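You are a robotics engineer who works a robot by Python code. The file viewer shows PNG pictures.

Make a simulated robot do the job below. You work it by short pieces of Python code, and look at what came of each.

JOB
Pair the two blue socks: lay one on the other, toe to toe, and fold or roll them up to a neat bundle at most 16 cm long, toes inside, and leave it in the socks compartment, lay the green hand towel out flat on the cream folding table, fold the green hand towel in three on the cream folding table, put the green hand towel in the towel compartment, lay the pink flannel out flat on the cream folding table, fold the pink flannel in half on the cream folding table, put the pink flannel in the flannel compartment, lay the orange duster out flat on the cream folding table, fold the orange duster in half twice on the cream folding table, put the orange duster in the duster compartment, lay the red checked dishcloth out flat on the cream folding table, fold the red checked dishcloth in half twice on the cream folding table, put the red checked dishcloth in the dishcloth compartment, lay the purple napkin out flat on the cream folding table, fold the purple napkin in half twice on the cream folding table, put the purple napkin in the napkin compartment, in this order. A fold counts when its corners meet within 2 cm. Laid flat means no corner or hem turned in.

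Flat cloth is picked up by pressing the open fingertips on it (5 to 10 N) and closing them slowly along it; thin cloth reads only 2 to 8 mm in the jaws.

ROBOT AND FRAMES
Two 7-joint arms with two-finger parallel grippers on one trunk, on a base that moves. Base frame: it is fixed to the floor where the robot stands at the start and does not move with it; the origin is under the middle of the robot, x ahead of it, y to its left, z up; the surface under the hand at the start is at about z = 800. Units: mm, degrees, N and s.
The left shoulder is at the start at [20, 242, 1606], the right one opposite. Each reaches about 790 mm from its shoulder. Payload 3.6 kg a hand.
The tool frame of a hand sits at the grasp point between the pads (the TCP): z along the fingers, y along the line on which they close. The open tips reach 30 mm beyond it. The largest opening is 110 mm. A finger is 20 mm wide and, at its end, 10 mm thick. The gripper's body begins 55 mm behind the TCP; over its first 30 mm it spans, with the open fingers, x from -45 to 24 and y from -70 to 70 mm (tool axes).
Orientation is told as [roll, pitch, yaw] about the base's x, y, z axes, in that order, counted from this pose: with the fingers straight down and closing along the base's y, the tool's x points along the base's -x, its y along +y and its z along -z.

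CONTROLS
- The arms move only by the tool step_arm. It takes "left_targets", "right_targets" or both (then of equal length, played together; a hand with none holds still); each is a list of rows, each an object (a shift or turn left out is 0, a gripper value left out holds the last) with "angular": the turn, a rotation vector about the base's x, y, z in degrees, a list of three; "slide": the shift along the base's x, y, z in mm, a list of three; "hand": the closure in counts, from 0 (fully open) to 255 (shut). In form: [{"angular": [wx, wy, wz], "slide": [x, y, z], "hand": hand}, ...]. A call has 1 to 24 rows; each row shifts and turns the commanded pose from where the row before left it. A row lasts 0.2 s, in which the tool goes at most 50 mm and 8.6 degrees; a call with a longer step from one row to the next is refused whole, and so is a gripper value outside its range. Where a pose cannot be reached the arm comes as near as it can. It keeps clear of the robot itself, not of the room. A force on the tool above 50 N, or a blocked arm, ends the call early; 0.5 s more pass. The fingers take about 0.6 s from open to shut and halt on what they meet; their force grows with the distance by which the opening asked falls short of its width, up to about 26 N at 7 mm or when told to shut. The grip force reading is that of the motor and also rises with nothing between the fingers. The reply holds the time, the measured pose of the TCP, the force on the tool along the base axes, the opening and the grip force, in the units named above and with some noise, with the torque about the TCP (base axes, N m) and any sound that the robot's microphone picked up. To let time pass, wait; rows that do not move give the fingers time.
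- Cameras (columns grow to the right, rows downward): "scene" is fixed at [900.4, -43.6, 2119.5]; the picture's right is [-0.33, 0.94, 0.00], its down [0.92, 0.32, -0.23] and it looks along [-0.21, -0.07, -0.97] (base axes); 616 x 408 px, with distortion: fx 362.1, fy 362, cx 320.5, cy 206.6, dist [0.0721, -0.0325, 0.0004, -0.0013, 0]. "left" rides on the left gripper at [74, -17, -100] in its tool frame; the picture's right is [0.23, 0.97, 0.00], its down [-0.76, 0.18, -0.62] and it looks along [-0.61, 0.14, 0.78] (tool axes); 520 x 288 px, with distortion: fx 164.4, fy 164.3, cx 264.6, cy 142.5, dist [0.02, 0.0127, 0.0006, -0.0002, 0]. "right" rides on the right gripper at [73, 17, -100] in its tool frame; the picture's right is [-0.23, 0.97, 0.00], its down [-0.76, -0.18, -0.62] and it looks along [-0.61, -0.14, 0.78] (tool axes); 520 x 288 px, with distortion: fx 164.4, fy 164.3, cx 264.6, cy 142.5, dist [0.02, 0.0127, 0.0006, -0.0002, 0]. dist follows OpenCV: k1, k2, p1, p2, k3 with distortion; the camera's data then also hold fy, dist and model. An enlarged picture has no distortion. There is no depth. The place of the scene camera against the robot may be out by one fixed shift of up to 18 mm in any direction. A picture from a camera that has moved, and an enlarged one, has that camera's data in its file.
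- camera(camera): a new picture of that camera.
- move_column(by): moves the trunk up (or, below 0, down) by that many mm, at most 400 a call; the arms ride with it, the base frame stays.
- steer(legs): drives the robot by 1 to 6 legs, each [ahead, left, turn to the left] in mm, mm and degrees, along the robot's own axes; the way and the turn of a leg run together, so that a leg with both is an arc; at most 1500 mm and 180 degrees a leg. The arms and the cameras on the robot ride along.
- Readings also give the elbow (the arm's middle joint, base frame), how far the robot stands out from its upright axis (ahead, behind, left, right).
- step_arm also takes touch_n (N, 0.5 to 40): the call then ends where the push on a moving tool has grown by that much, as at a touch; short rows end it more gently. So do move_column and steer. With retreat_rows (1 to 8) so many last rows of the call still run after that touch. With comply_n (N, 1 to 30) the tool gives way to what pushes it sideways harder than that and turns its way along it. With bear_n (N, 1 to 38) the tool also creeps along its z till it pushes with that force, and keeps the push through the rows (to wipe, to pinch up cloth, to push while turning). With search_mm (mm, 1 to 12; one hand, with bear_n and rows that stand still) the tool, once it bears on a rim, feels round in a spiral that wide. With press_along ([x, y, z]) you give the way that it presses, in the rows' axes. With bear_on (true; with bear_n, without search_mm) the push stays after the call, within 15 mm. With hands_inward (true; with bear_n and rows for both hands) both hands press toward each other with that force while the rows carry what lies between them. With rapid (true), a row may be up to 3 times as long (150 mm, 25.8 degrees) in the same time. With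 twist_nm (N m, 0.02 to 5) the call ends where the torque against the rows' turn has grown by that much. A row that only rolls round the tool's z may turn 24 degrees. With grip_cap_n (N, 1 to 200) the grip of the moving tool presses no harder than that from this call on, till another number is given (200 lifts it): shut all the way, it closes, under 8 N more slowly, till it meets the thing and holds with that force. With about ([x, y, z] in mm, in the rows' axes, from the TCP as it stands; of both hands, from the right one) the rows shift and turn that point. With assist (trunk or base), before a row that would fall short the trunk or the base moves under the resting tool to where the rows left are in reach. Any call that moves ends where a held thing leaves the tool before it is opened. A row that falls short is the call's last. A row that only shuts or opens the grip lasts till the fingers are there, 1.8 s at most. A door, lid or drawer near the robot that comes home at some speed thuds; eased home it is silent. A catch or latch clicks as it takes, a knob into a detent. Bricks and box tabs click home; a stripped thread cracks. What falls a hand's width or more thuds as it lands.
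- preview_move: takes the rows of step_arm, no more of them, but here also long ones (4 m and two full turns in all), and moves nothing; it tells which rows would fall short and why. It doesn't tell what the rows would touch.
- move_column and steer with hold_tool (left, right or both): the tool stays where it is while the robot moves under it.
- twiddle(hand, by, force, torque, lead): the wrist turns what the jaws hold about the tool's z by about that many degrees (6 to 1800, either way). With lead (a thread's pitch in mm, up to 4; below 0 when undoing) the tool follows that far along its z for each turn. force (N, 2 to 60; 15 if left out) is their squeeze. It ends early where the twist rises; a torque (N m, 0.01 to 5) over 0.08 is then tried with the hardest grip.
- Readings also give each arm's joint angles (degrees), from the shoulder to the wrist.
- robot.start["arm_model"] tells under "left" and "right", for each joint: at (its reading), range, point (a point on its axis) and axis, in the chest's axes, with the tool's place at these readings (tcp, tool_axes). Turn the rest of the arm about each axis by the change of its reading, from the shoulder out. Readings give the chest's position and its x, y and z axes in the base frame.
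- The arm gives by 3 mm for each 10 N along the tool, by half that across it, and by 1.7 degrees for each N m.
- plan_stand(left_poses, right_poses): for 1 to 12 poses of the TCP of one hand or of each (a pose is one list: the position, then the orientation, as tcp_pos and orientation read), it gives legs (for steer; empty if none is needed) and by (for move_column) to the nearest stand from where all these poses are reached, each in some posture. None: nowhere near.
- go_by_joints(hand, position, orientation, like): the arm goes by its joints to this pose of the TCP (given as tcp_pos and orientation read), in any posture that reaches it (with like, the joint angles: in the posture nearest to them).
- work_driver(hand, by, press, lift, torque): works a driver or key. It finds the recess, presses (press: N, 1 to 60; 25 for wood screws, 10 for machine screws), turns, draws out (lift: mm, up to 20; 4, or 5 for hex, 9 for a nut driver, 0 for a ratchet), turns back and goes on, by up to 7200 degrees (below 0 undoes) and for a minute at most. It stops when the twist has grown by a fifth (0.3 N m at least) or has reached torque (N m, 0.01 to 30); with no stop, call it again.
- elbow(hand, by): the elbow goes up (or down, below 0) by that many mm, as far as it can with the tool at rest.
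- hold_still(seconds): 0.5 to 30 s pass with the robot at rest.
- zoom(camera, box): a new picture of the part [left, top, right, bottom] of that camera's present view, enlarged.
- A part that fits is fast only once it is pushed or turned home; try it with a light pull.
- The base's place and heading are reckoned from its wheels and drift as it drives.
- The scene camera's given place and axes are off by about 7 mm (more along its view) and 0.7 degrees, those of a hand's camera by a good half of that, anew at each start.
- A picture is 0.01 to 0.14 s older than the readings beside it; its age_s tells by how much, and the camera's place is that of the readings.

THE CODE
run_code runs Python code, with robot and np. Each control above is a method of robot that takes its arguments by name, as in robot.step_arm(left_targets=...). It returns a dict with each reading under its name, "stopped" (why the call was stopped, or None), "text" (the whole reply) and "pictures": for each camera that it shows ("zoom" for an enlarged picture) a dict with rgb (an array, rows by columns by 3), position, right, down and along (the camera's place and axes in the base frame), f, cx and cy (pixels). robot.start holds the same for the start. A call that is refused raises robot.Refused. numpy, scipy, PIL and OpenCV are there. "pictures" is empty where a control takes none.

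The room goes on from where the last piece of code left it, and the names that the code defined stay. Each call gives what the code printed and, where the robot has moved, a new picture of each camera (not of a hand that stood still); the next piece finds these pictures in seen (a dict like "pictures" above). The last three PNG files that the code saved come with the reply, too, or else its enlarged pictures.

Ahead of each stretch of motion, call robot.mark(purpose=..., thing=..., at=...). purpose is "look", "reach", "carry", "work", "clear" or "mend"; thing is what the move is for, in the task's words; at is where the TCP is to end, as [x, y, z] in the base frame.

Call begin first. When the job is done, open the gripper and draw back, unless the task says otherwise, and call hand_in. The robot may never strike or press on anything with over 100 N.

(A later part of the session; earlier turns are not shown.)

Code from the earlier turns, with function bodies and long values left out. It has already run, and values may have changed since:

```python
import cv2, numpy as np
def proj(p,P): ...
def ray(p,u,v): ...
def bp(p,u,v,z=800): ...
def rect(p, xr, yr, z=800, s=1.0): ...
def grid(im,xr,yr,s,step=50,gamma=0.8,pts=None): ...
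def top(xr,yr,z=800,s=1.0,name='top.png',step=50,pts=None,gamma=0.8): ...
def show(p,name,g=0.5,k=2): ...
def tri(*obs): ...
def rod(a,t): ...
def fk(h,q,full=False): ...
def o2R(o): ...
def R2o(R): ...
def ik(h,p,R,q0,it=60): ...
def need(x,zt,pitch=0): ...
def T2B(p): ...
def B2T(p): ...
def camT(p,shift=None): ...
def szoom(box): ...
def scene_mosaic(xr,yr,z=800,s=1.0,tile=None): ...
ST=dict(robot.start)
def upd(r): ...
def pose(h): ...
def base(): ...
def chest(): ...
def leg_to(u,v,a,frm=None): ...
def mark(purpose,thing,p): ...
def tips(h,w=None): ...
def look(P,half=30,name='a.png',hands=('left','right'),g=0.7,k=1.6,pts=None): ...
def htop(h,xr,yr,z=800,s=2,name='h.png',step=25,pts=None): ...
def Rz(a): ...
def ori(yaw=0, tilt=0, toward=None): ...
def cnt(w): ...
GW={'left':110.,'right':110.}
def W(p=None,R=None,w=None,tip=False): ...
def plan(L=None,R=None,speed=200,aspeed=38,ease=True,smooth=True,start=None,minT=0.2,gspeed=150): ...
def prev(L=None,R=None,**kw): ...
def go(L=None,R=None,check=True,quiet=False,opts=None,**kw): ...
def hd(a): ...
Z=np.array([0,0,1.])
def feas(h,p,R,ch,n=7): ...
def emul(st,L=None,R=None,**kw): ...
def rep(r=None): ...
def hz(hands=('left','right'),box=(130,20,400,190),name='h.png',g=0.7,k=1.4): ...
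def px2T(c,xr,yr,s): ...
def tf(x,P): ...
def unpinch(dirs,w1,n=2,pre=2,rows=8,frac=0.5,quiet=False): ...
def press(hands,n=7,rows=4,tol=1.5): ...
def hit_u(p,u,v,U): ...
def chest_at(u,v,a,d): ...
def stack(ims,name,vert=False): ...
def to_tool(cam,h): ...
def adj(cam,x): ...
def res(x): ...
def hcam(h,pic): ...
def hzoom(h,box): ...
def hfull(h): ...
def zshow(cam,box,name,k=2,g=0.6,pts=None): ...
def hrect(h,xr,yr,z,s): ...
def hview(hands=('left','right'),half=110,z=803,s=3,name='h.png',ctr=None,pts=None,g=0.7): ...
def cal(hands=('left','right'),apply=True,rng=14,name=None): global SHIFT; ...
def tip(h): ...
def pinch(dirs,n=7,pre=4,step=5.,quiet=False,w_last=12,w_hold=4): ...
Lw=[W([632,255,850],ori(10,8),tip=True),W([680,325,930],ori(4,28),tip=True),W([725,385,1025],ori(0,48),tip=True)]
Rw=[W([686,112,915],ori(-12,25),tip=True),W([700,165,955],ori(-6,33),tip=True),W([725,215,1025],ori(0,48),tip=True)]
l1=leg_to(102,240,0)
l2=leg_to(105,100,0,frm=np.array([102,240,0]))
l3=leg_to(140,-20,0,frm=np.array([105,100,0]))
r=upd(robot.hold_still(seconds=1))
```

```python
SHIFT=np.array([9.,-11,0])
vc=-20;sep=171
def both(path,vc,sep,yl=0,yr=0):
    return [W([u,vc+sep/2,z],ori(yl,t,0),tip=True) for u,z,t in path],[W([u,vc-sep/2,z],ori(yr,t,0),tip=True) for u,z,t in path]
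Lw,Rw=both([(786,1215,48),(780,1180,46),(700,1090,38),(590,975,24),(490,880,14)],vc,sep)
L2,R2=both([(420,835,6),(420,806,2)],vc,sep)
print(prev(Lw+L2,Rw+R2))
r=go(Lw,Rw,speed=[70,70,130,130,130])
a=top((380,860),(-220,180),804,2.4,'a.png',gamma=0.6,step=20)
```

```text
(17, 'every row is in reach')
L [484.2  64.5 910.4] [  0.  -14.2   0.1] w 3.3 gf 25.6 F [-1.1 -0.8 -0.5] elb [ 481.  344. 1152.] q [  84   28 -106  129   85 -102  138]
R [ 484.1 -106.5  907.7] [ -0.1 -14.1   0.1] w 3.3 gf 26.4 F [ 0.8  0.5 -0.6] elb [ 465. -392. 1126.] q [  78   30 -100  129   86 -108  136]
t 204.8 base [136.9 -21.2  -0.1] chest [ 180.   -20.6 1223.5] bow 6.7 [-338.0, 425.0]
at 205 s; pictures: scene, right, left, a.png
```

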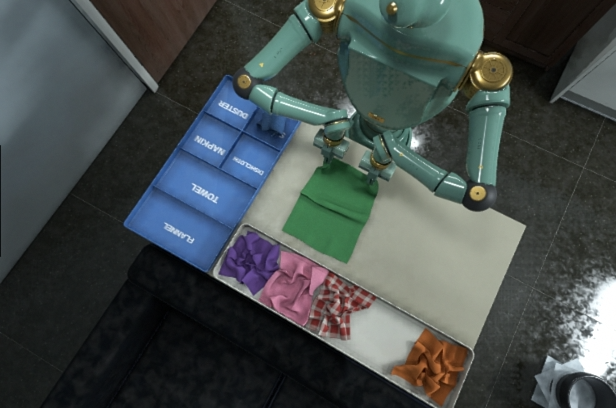

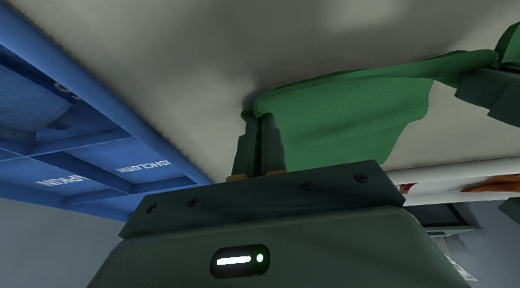

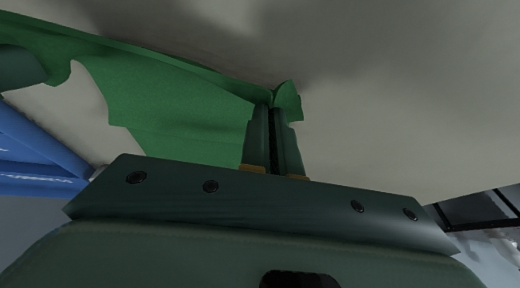

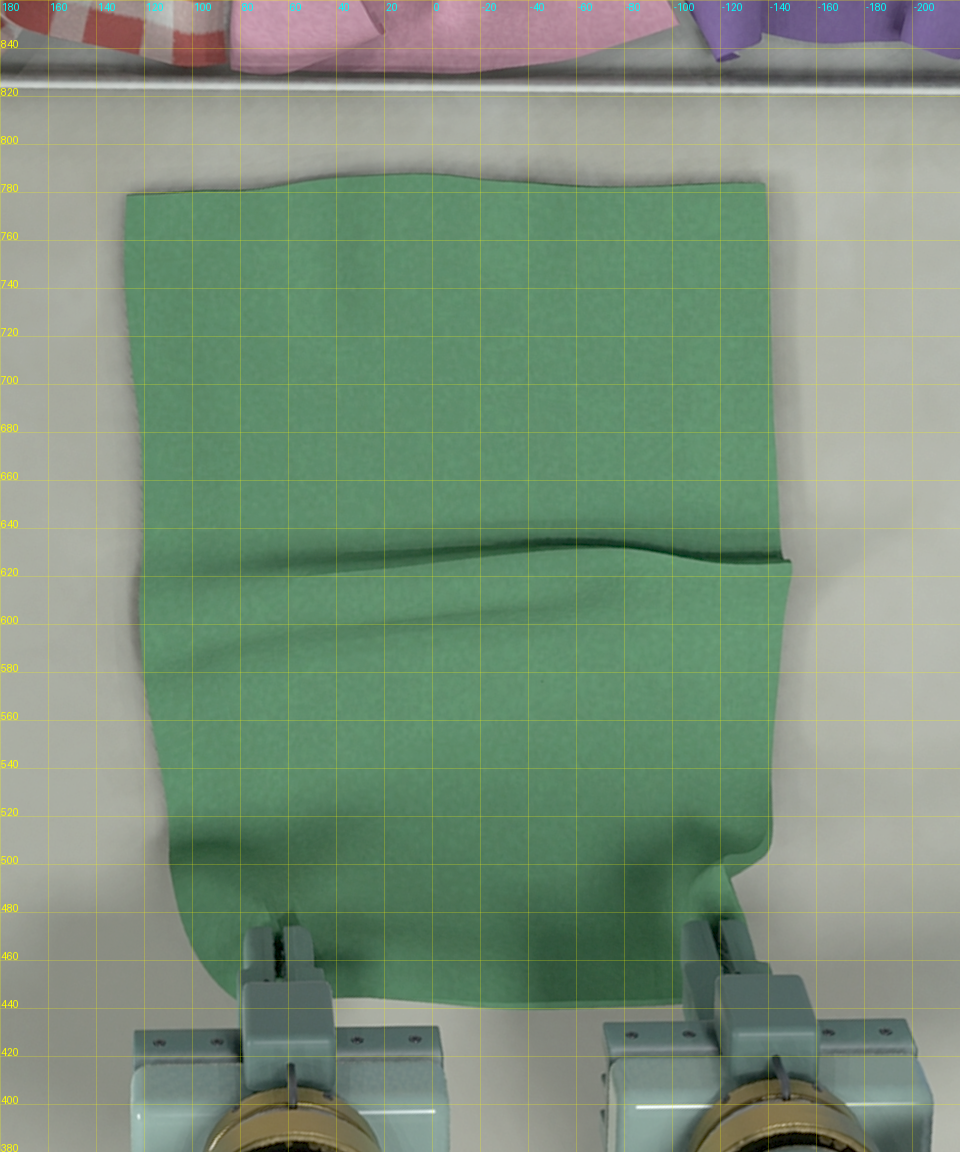

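```python
cal()
vc=-10
Lw,Rw=both([(450,858,10),(410,836,6)],vc,sep)
L2,R2=both([(375,825,6),(375,806,2)],vc,sep)
print(prev(Lw+L2,Rw+R2))
r=go(Lw,Rw,speed=80)
a=top((320,860),(-220,180),804,2.2,'a.png',gamma=0.6,step=20)
hz(box=(130,30,400,180),k=1.4)
```

```text
left at [491.  65. 976.] facing 0.55 score 0.098 offset [-1.5  0. ] [12. 12.  7. 11.]
right at [ 491. -106.  973.] facing 0.54 score 0.1 offset [ 0.5 -1. ] [10. 12. 12. 12.]
SHIFT [  9.6 -10.6   0. ]
(5, "left hand would fall short: row 4 (row 4: the arm would meet the robot's body; short by 4.0 mm and 0.0 degrees; another posture of the arm reaches the last pose; with assist the robot looks for a place from which the rows are in reach)\nright hand would fall short: row 4 (row 4: the arm would meet the robot's body; short by 16.0 mm and 0.0 degrees; another posture of the arm reaches the last pose; with assist the robot looks for a place from which the rows are in reach)")
L [405.8  75.5 864.1] [ 0.  -5.7 -0.1] w 3.3 gf 26.3 F [-0.2 -0.3  1.2] elb [ 466.  345. 1113.] q [  77   29 -111  134   81 -100  143]
R [405.4 -94.4 867.3] [-0.1 -6.2 -0.1] w 3.3 gf 25.9 F [ 0.4  0.1 -0.6] elb [ 459. -374. 1090.] q [  71   26 -105  132   84 -108  145]
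t 206.8 base [136.9 -21.2  -0.1] chest [ 180.4  -19.7 1222.6] bow 6.7 [-338.0, 425.0]
at 207 s; pictures: scene, right, left, a.png, h.png
```

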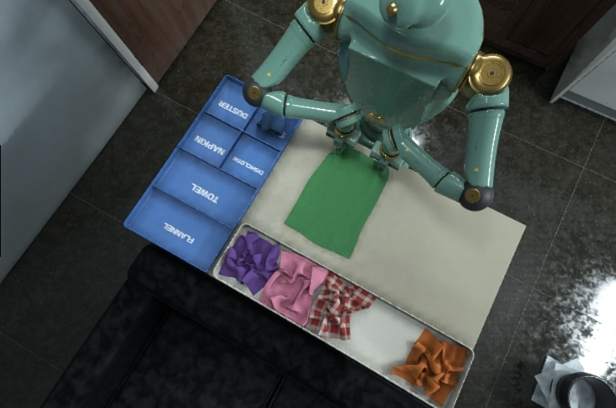

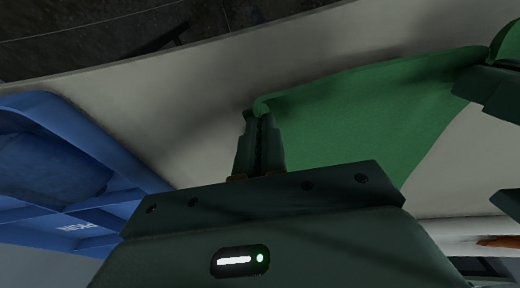

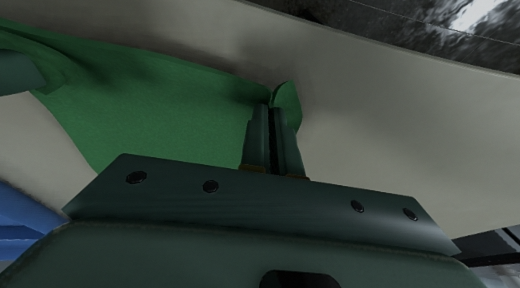

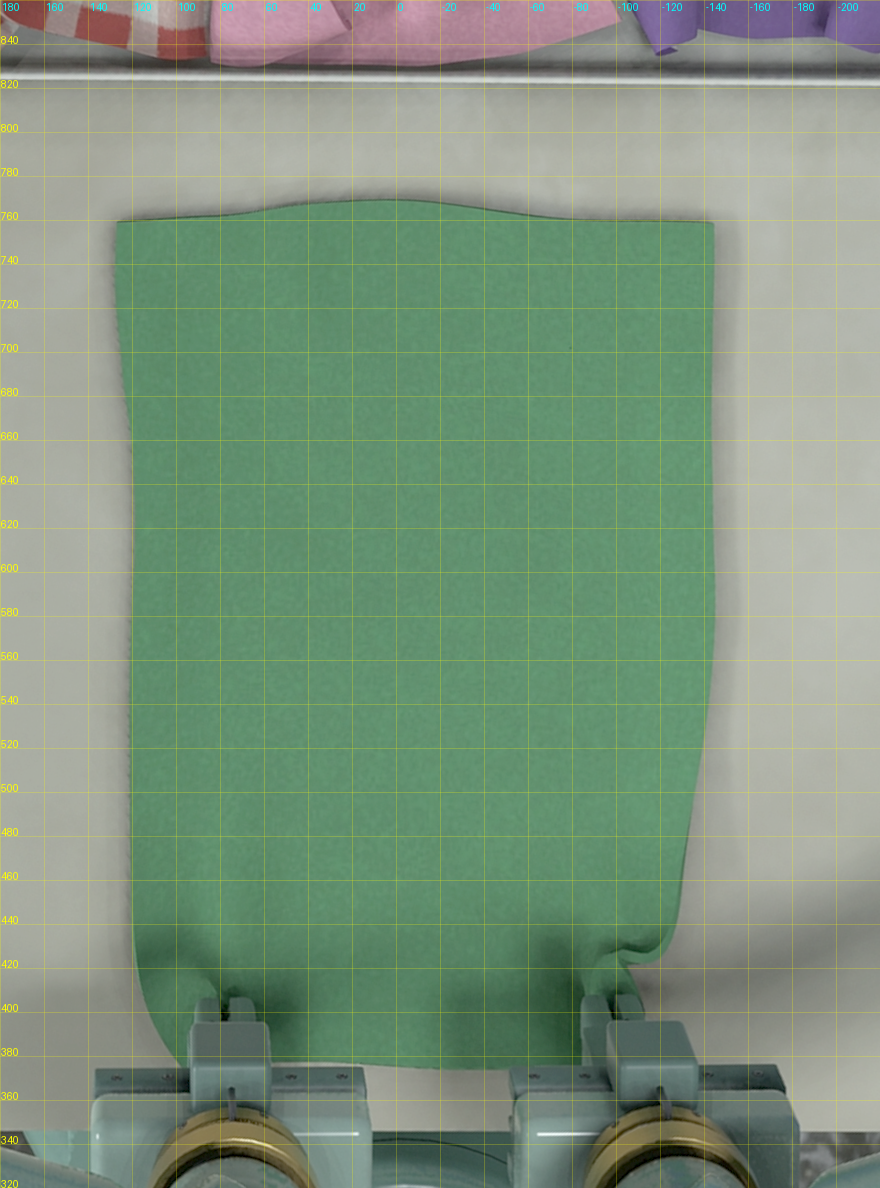

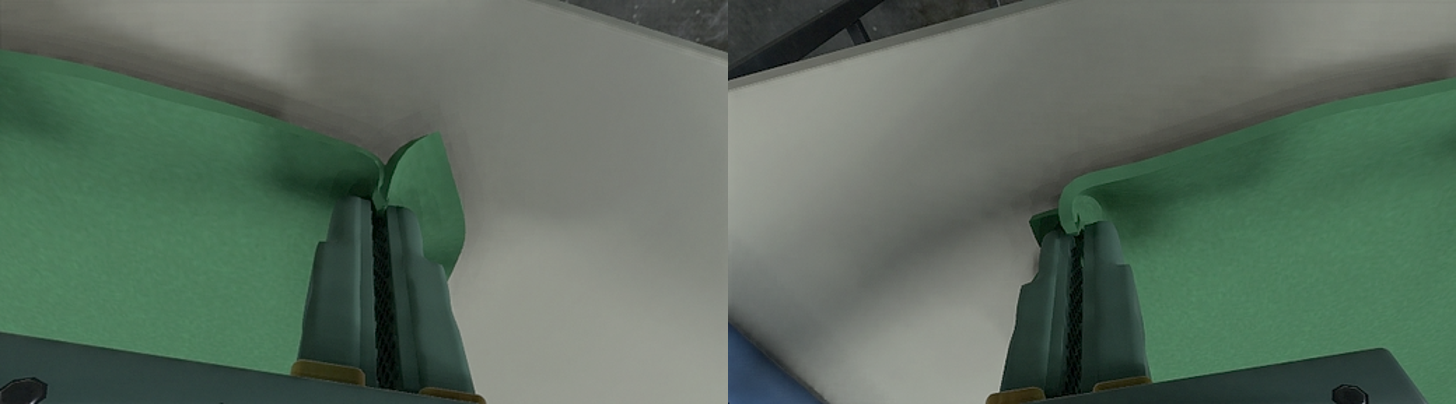

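```python
Lw,Rw=both([(408,818,3),(407,807,1)],vc,sep)
r=go(Lw,Rw,speed=50,quiet=True)
r=press(('left','right'),n=4,rows=4);rep(r)
hz(box=(170,50,370,160),k=1.4,name='a.png')
def spread(dirs,w1,n=4,rows=7,quiet=False,frac=0.5):
    a={}
    for h,d in dirs.items():
        w0=ST[h+'_grip_width'];s=T2B(np.asarray(d,float)*(w1-w0)*frac/rows)
        a[h+'_targets']=[{'hand':cnt(w0+(w1-w0)*(i+1)/rows),'slide':[float(x) for x in s]} for i in range(rows)];GW[h]=w1
    r=upd(robot.step_arm(**a,bear_n=n))
    if not quiet or r['stopped']: rep(r)
    return r
mark('work','green hand towel',[407,93,835])
r=spread({'left':hd(90),'right':hd(-90)},38)
hz(box=(170,50,370,160),k=1.4,name='b.png')
a=top((320,860),(-220,180),804,2.2,'c.png',gamma=0.6,step=20)
```

```text
L [406.1  75.4 836.7] [ 0.2 -1.2  0.1] w 3.4 gf 25.8 F [-0.9  0.3  2.5] elb [ 459.  348. 1098.] q [  73   29 -111  128   81  -95  135]
R [407.9 -95.1 836.2] [ 0.1 -1.1 -0.1] w 3.3 gf 25.6 F [ 0.4 -1.4  3.7] elb [ 449. -379. 1072.] q [  67   27 -104  126   83 -102  136]
t 209.2 base [136.9 -21.2  -0.1] chest [ 180.1  -19.6 1222.6] bow 6.7 [-338.0, 425.0]
L [408.3  91.6 834.3] [-0.3 -1.1  0.1] w 37.9 gf 0.1 F [-0.1 -1.7  3.9] elb [ 447.  369. 1101.] q [  73   33 -111  129   79  -94  133]
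R [ 407.3 -111.8  835.6] [ 0.5 -0.8 -0.1] w 38.3 gf 0.2 F [-0.5  1.3  3.6] elb [ 443. -399. 1074.] q [  67   31 -104  127   82 -101  133]
t 211.1 base [136.9 -21.2  -0.1] chest [ 180.1  -19.7 1222.6] bow 6.7 [-338.0, 425.0]
at 211 s; pictures: scene, right, left, a.png, b.png, c.png
```

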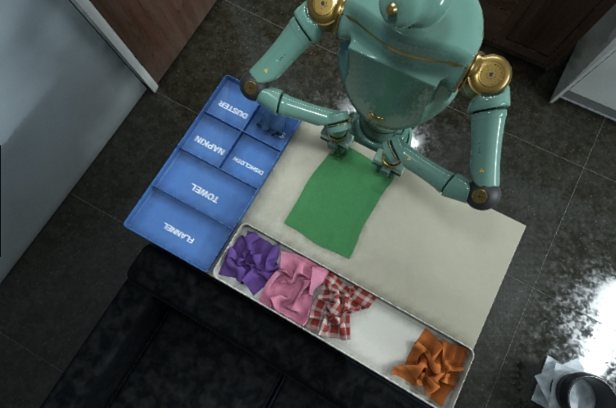

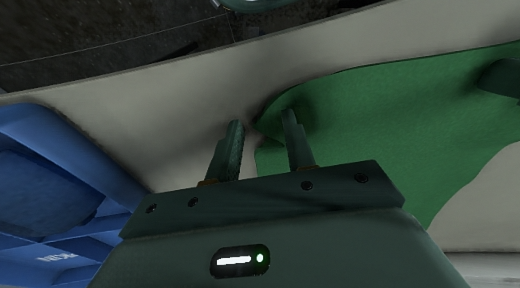

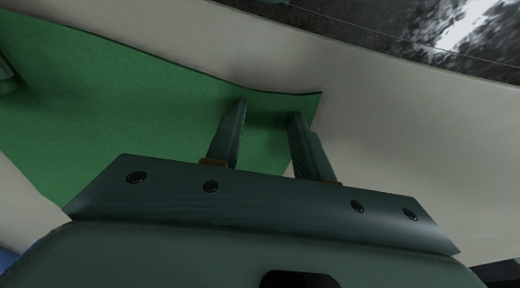

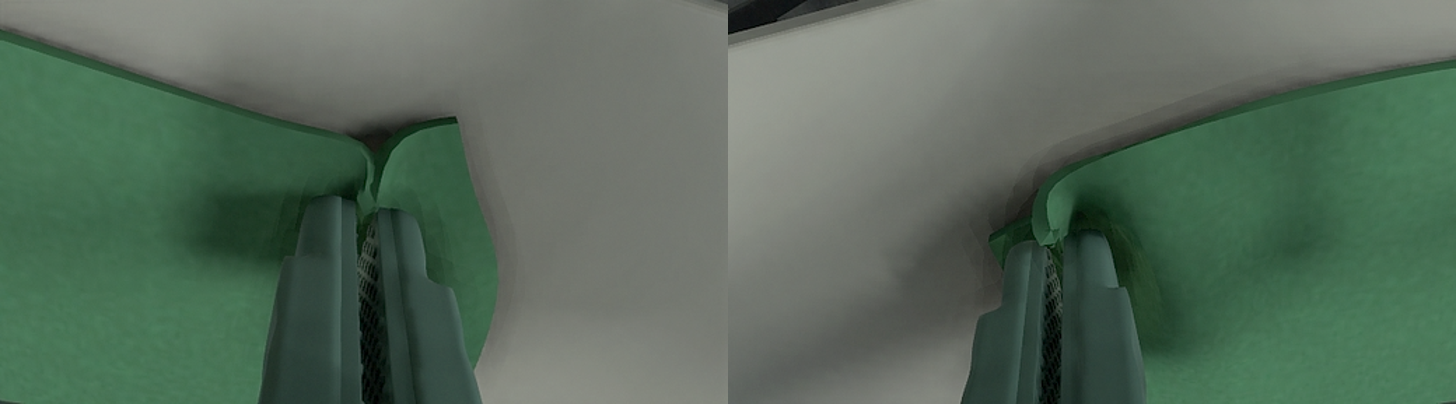

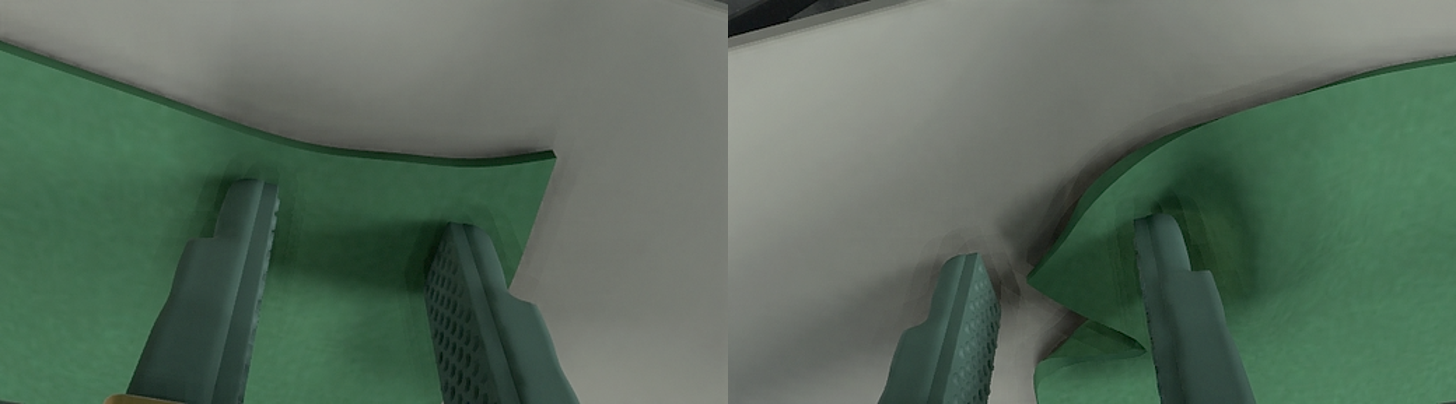

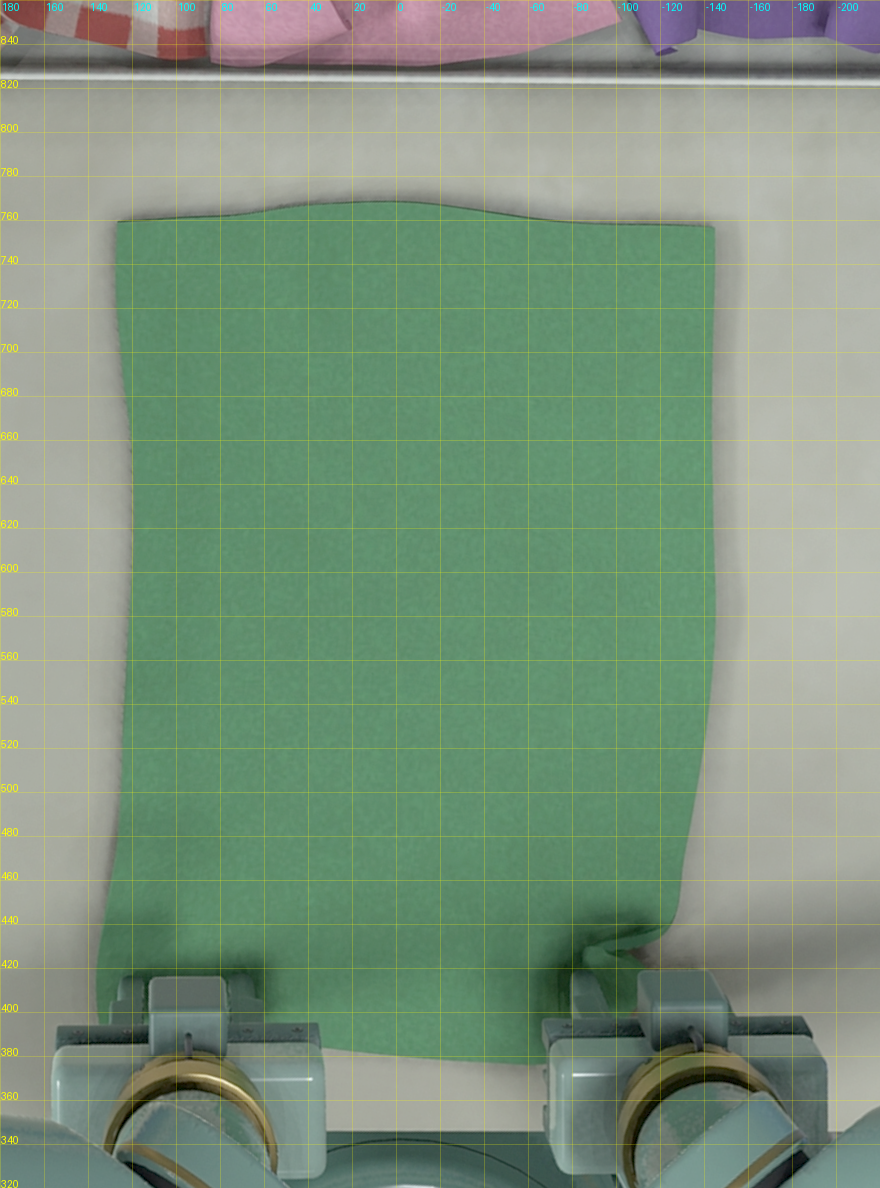

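```python
hview(half=75,z=804,s=4.5,g=0.55)
```

```text
at 211 s; pictures: h.png
```

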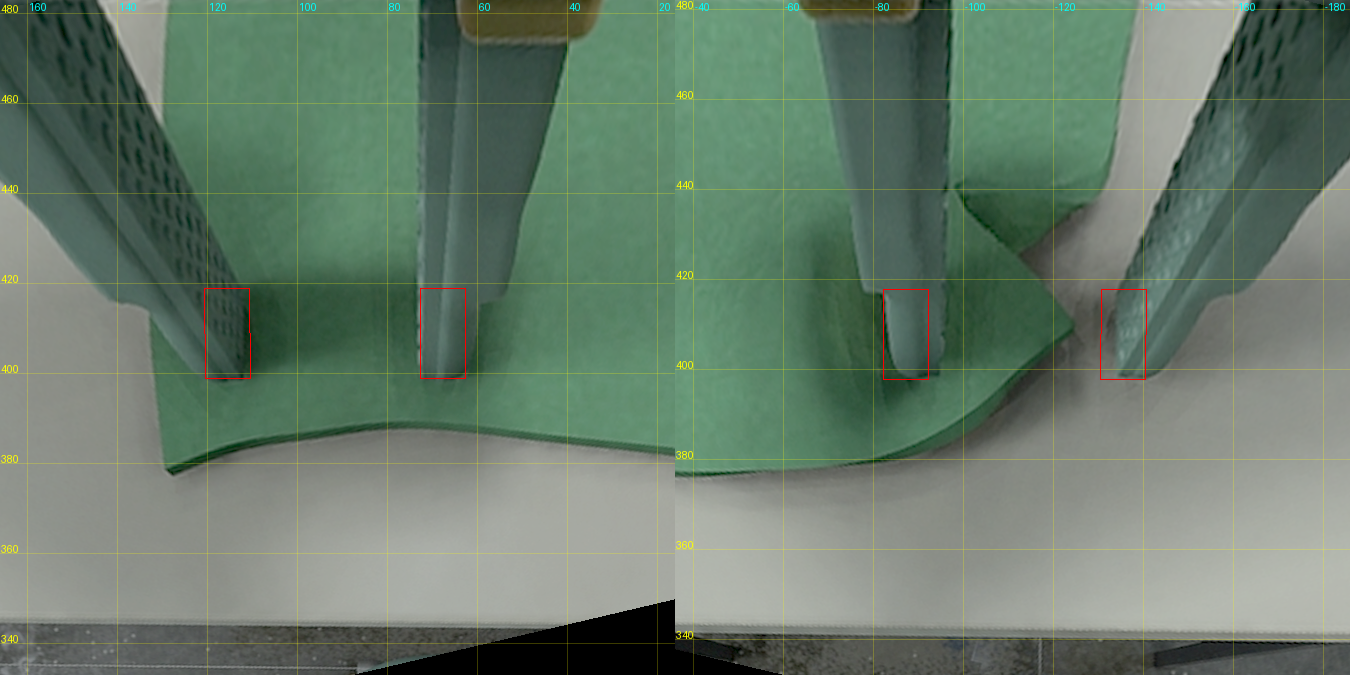

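```python
mark('clear','green hand towel',[430,130,890])
Lw=[W(tip('left')+[0,0,22],ori(-5),tip=True),W([430,135,865],ori(-88),27,tip=True)]
Rw=[W(tip('right')+[0,0,22],ori(5),tip=True),W([430,-150,865],ori(88),27,tip=True)]
print(prev(Lw,Rw))
r=go(Lw,Rw,speed=90,aspeed=42)
hview(half=85,z=804,s=4,g=0.55,ctr={'left':[420,100],'right':[420,-110]})
a=top((320,860),(-220,180),804,2.2,'c.png',gamma=0.6,step=20)
```

```text
(13, 'every row is in reach')
L [427.8 136.1 894.2] [  0.2   0.1 -88.2] w 27.3 gf 0.1 F [ 0.5 -0.4 -1. ] elb [ 433.  418. 1156.] q [  84   44 -110  136   90  -93   37]
R [ 430.8 -151.1  893.1] [-0.1 -0.1 88. ] w 27.4 gf 0.1 F [-0.1 -0.5  0.9] elb [ 438. -440. 1123.] q [  75   39 -100  133   94 -103   40]
t 214.3 base [136.9 -21.2  -0.1] chest [ 180.1  -20.  1224.3] bow 6.7 [-338.0, 425.0]
at 214 s; pictures: scene, right, left, h.png, c.png
```

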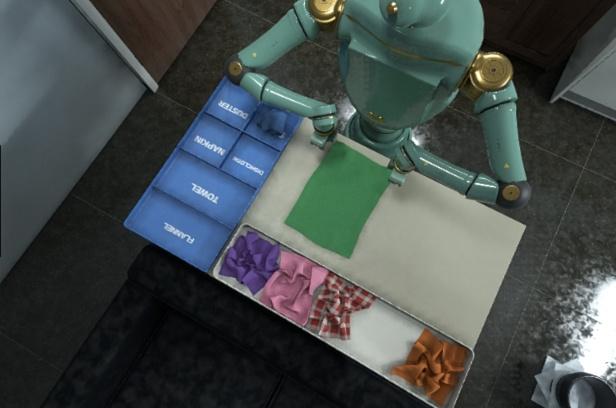

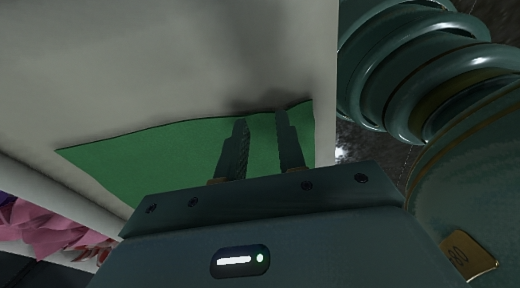

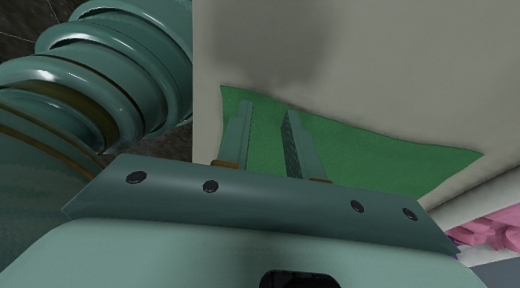

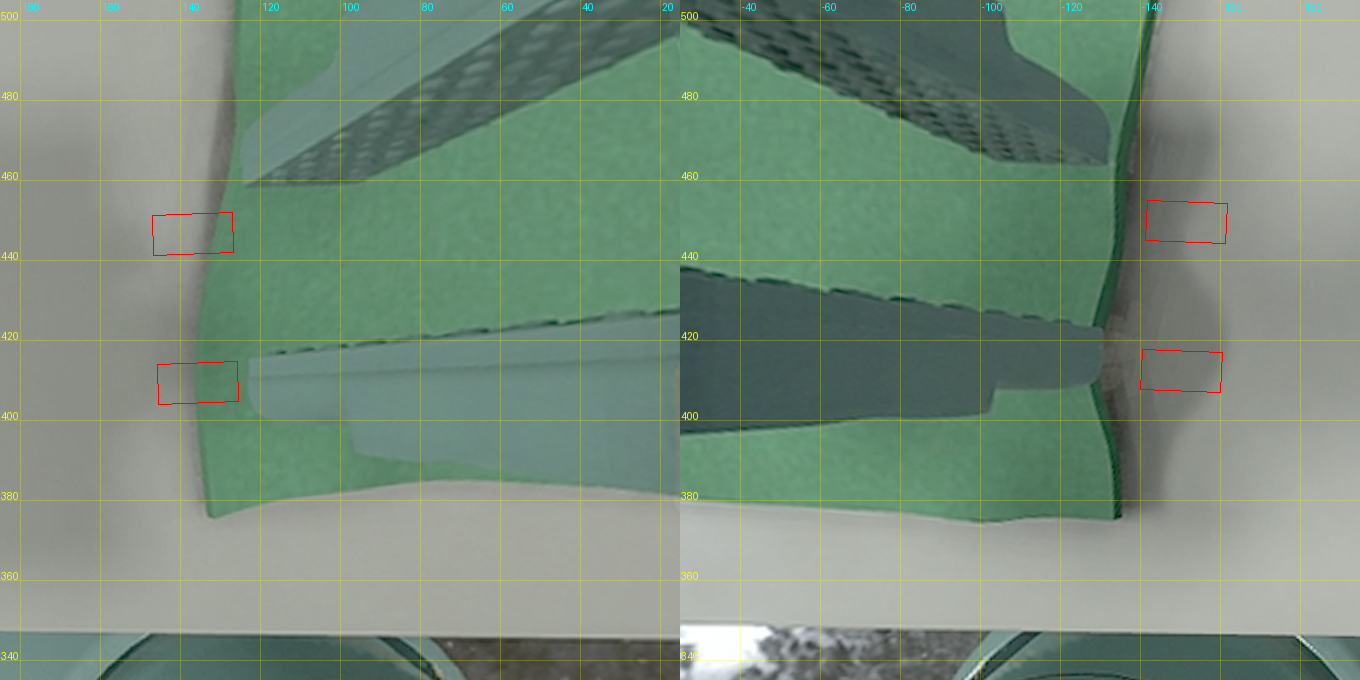

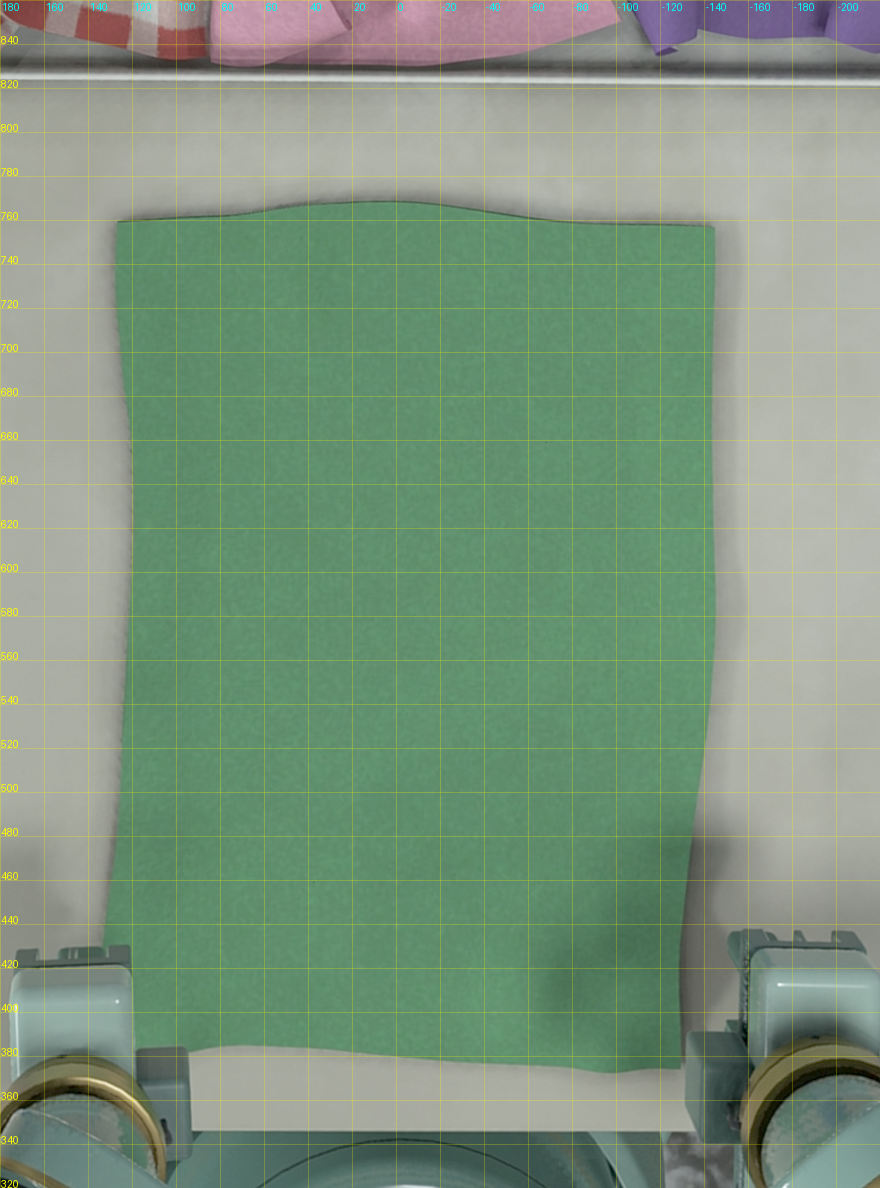

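```python
r=upd(robot.hold_still(seconds=1))
gl=np.array([407.5,115,807.]);gr=np.array([403,-114,807.]);Rl=ori(-88);Rr=ori(90)
print(prev([W(gl-4*Z,Rl,tip=True)],[W(gr-4*Z,Rr,tip=True)]))
mark('reach','green hand towel',gl+27*Z)
r=go([W(gl+[4,3,18],Rl,tip=True),W(gl,Rl,tip=True)],[W(gr+[4,-5,18],Rr,tip=True),W(gr,Rr,tip=True)],speed=[110,60],quiet=True)
hview(half=60,z=804,s=4.5,g=0.55,name='a.png')
```

```text
(3, 'every row is in reach')
at 217 s; pictures: scene, right, left, a.png
```

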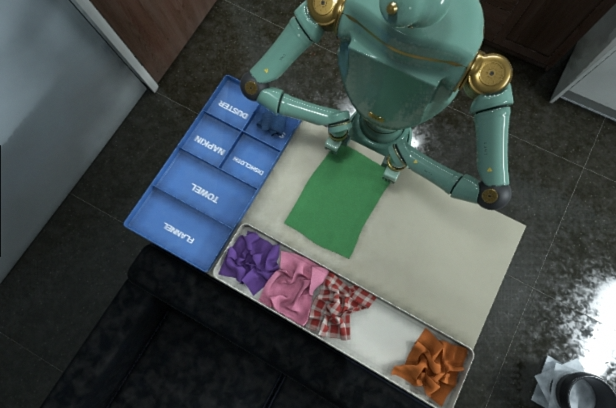

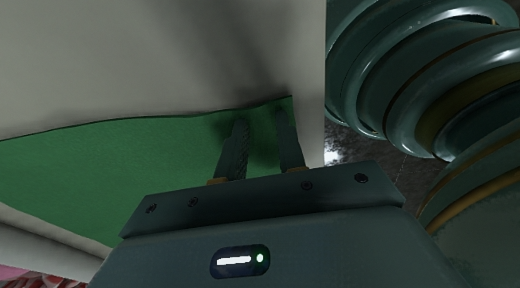

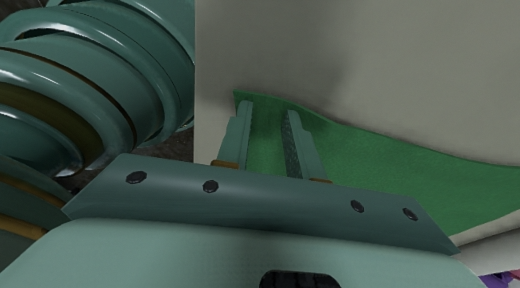

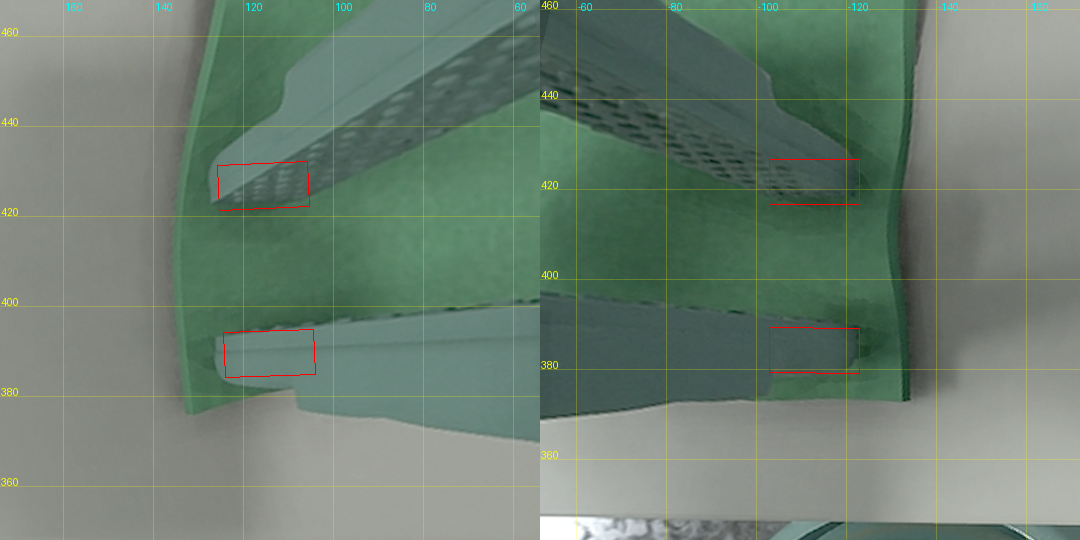

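```python
r=pinch({'left':hd(0),'right':hd(0)},n=8,pre=4);print(tip('left'),tip('right'))
hz(box=(190,60,350,150),k=1.4,g=0.55)
```

```text
L [419.4 114.8 834. ] [ -0.1  -0.1 -88.2] w 0.0 gf 20.4 F [-1.8 -1.   6.9] elb [ 441.  389. 1112.] q [  74   38 -112  128   80  -90   37]
R [ 411.7 -113.9  833.2] [ 0.2  0.  90.2] w 1.7 gf 0.0 F [-2.  -0.2  6.8] elb [ 441. -395. 1074.] q [  67   31 -103  125   83 -100   40]
t 219.1 base [136.9 -21.2  -0.1] chest [ 178.3  -19.8 1224.9] bow 6.6 [-338.0, 425.0]
[419.4 114.7 804. ] [ 411.6 -113.9  803.2]
at 219 s; pictures: scene, right, left, h.png
```

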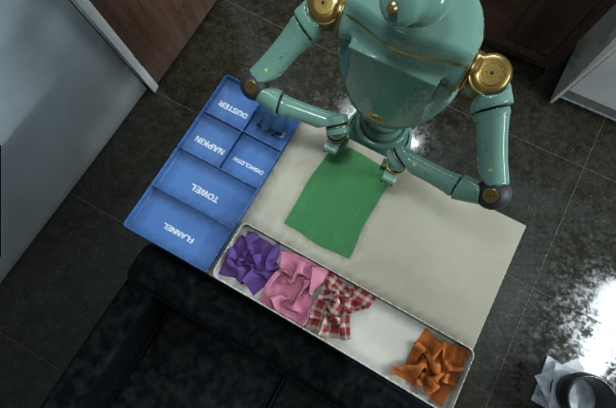

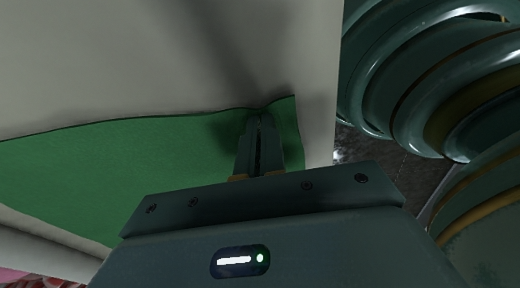

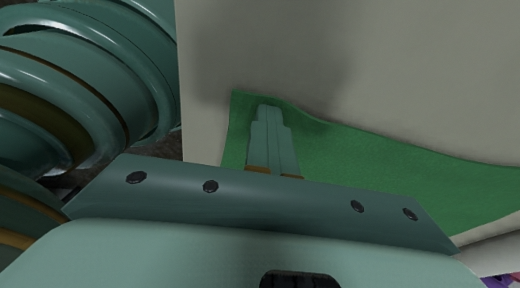

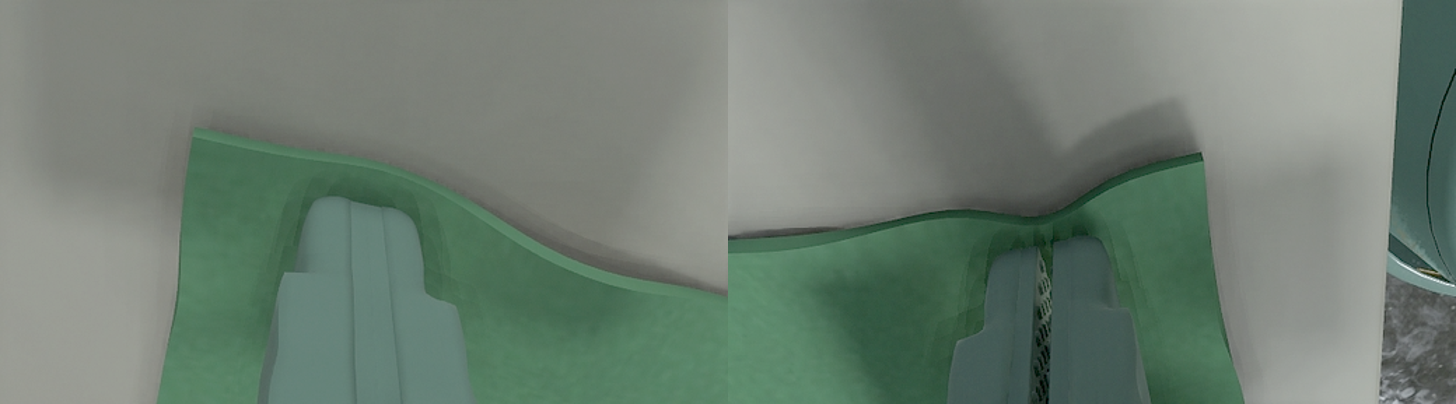

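```python
mark('mend','green hand towel',[422,113,835])
r=go([W(tip('left')+[0,0,10],Rl,2,tip=True),W([424,113,815],Rl,44,tip=True)],[W(tip('right')+[0,0,10],Rr,2,tip=True),W([418,-112,815],Rr,44,tip=True)],speed=50,gspeed=90,quiet=True)
hview(half=60,z=804,s=4.5,g=0.55,name='a.png')
a=top((320,560),(-180,180),804,3,'c.png',gamma=0.6,step=20)
```

```text
at 221 s; pictures: scene, right, left, a.png, c.png
```

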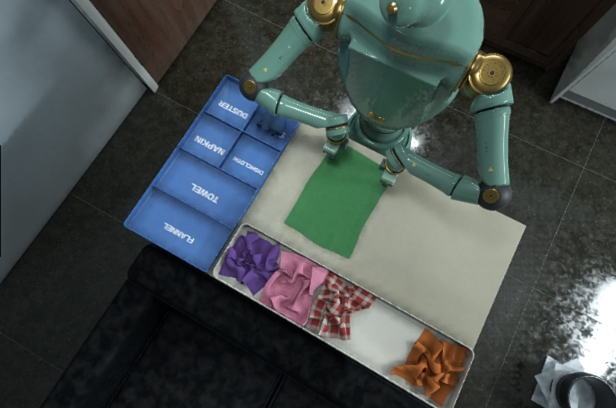

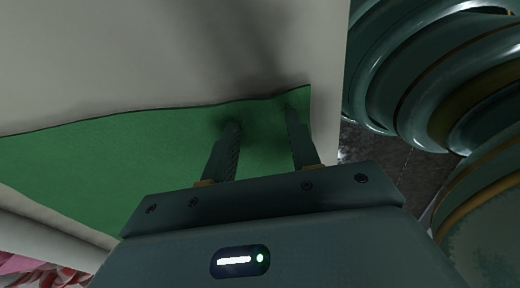

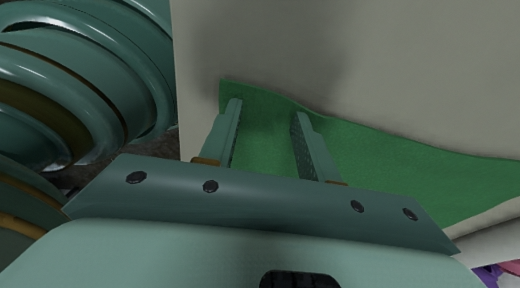

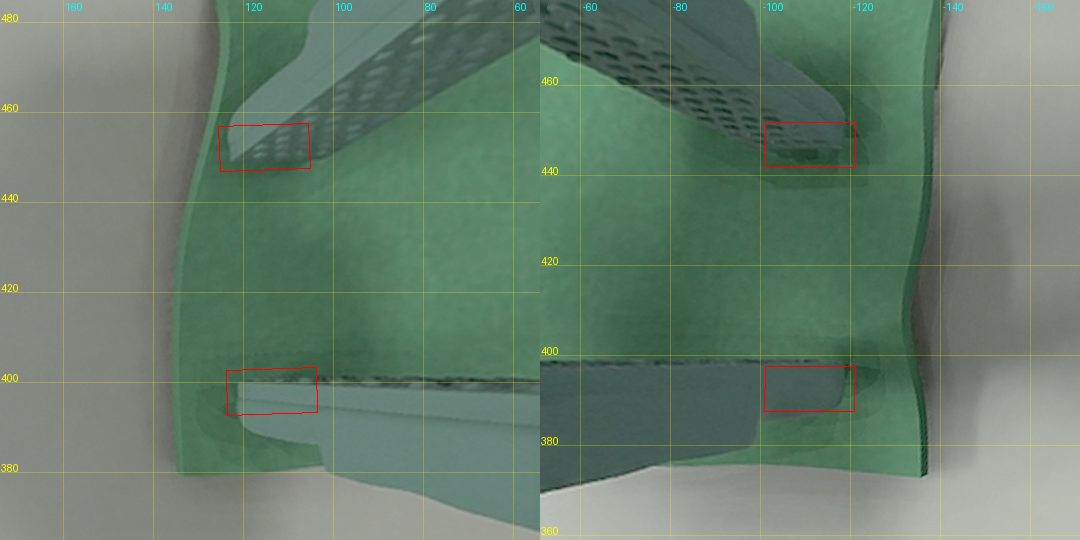

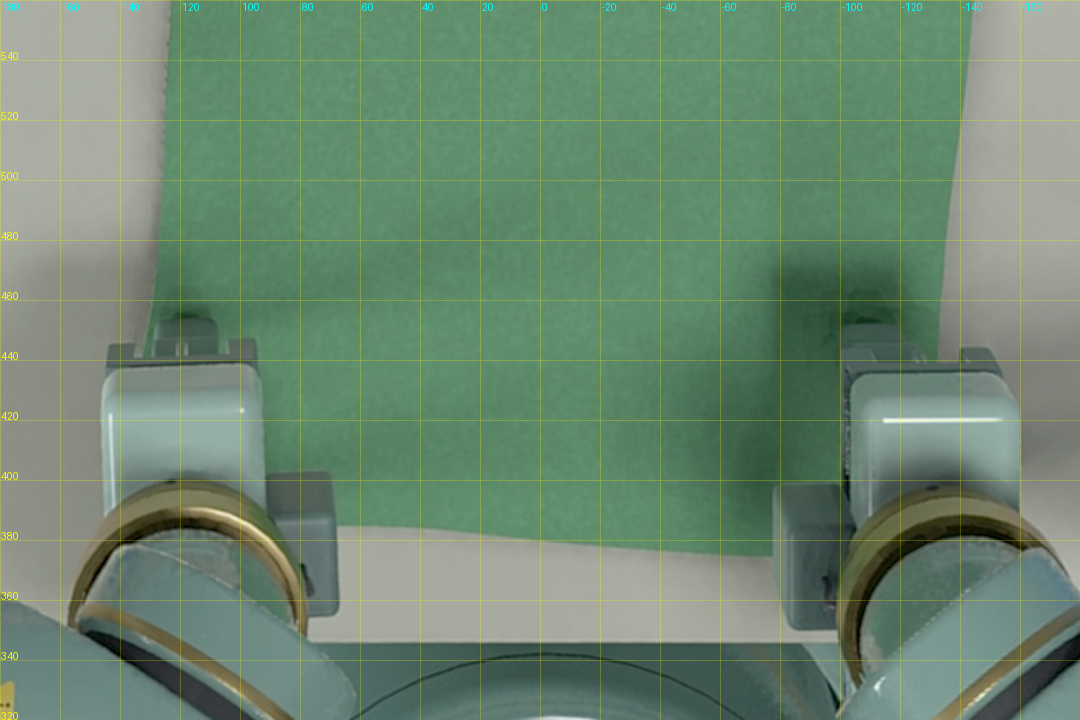

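```python
gl=np.array([420.5,109,806.]);gr=np.array([414.5,-113,806.])
r=go([W(gl,Rl,tip=True)],[W(gr,Rr,tip=True)],speed=50,quiet=True)
r=pinch({'left':hd(0)*0.7,'right':hd(0)*0.7},n=9,pre=4,step=4);print(tip('left'),tip('right'))
hz(box=(190,60,350,150),k=1.4,g=0.55)
```

```text
L [431.7 107.2 832.9] [ -0.1   0.  -88. ] w 4.9 gf 26.1 F [-2.7 -0.5  9.3] elb [ 444.  381. 1112.] q [  75   36 -111  126   82  -89   36]
R [ 428.3 -112.6  833.4] [ 0.1  0.2 90.1] w 4.5 gf 25.7 F [-3.8  0.4  9.2] elb [ 446. -397. 1079.] q [  68   30 -102  123   84  -99   38]
t 224.8 base [136.9 -21.2  -0.1] chest [ 178.7  -19.5 1224.6] bow 6.6 [-338.0, 425.0]
[431.6 107.2 802.9] [ 428.2 -112.7  803.4]
at 225 s; pictures: scene, right, left, h.png
```

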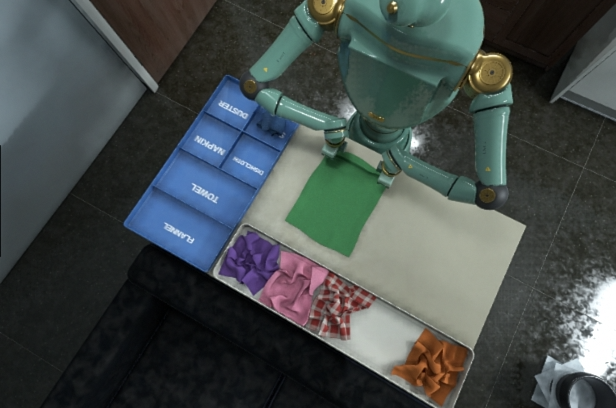

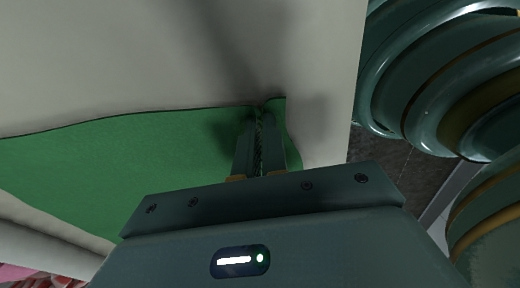

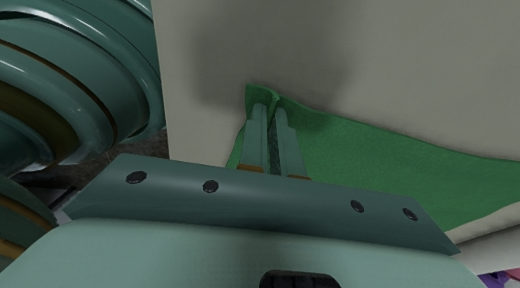

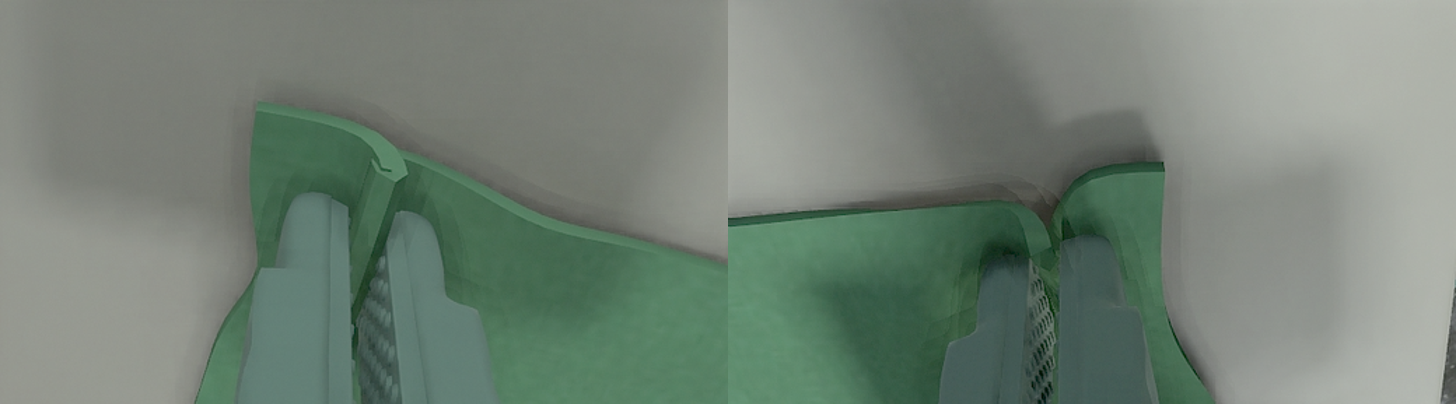

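```python
def cmask(im,col):
    f=im.astype(float);r,g,b=f[...,0],f[...,1],f[...,2]
    if col=='green': return (g-r>22)&(g-b>12)
    if col=='pink': return (r-g>22)&(b-g>8)
    if col=='orange': return (r-b>35)&(r-g>18)
    if col=='purple': return (b-g>22)&(r-g>4)
im=top((400,820),(-200,180),804,2.5,'a.png',gamma=0.6,step=20)
m=cmask(im,'green')
for v in (110,60,0,-60,-120):
    col=np.where(m[:,int((180-v)*2.5)])[0];print(v,820-col.min()/2.5,end='; ')
tl,tr=tip('left'),tip('right')
def fold_ws(p0,d,path,yaw,toward,dv=0):
    n=len(path)
    return [W(np.array([p0[0],p0[1],803.])+s*d+h*Z+np.array([0,dv*s/path[-1][0],0]),ori(yaw,t,toward),None,tip=True) for s,h,t in path]
path=[(8,30,2),(38,58,12),(78,62,25),(112,42,36),(128,24,40)]
Lw=fold_ws(tl,hd(0),path,-88,180,-6);Rw=fold_ws(tr,hd(0),path,90,180,-7)
mark('work','green hand towel',Lw[-1][0])
r=go(Lw,Rw,speed=80)
im=top((400,820),(-200,180),808,2.5,'b.png',gamma=0.6,step=20)
hz(box=(100,20,440,200),k=1.4,g=0.55)
```

```text
110 754.8; 60 757.6; 0 761.6; -60 753.2; -120 748.4; L [581.1 102.7 848. ] [-39.5   1.4 -88.3] w 4.7 gf 25.8 F [ 0.5 -0.  -0.1] elb [ 492.  260. 1116.] q [  78   12 -104   52  151 -118  -10]
R [ 577.6 -120.7  846.9] [39.8  0.1 90. ] w 4.0 gf 25.9 F [-0.1  0.4 -0.9] elb [ 487. -287. 1104.] q [  74   10  -96   50  148 -123   -6]
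t 228.2 base [136.9 -21.2  -0.1] chest [ 180.5  -18.4 1224.9] bow 6.7 [-338.0, 425.0]
at 228 s; pictures: scene, right, left, a.png, b.png, h.png
```

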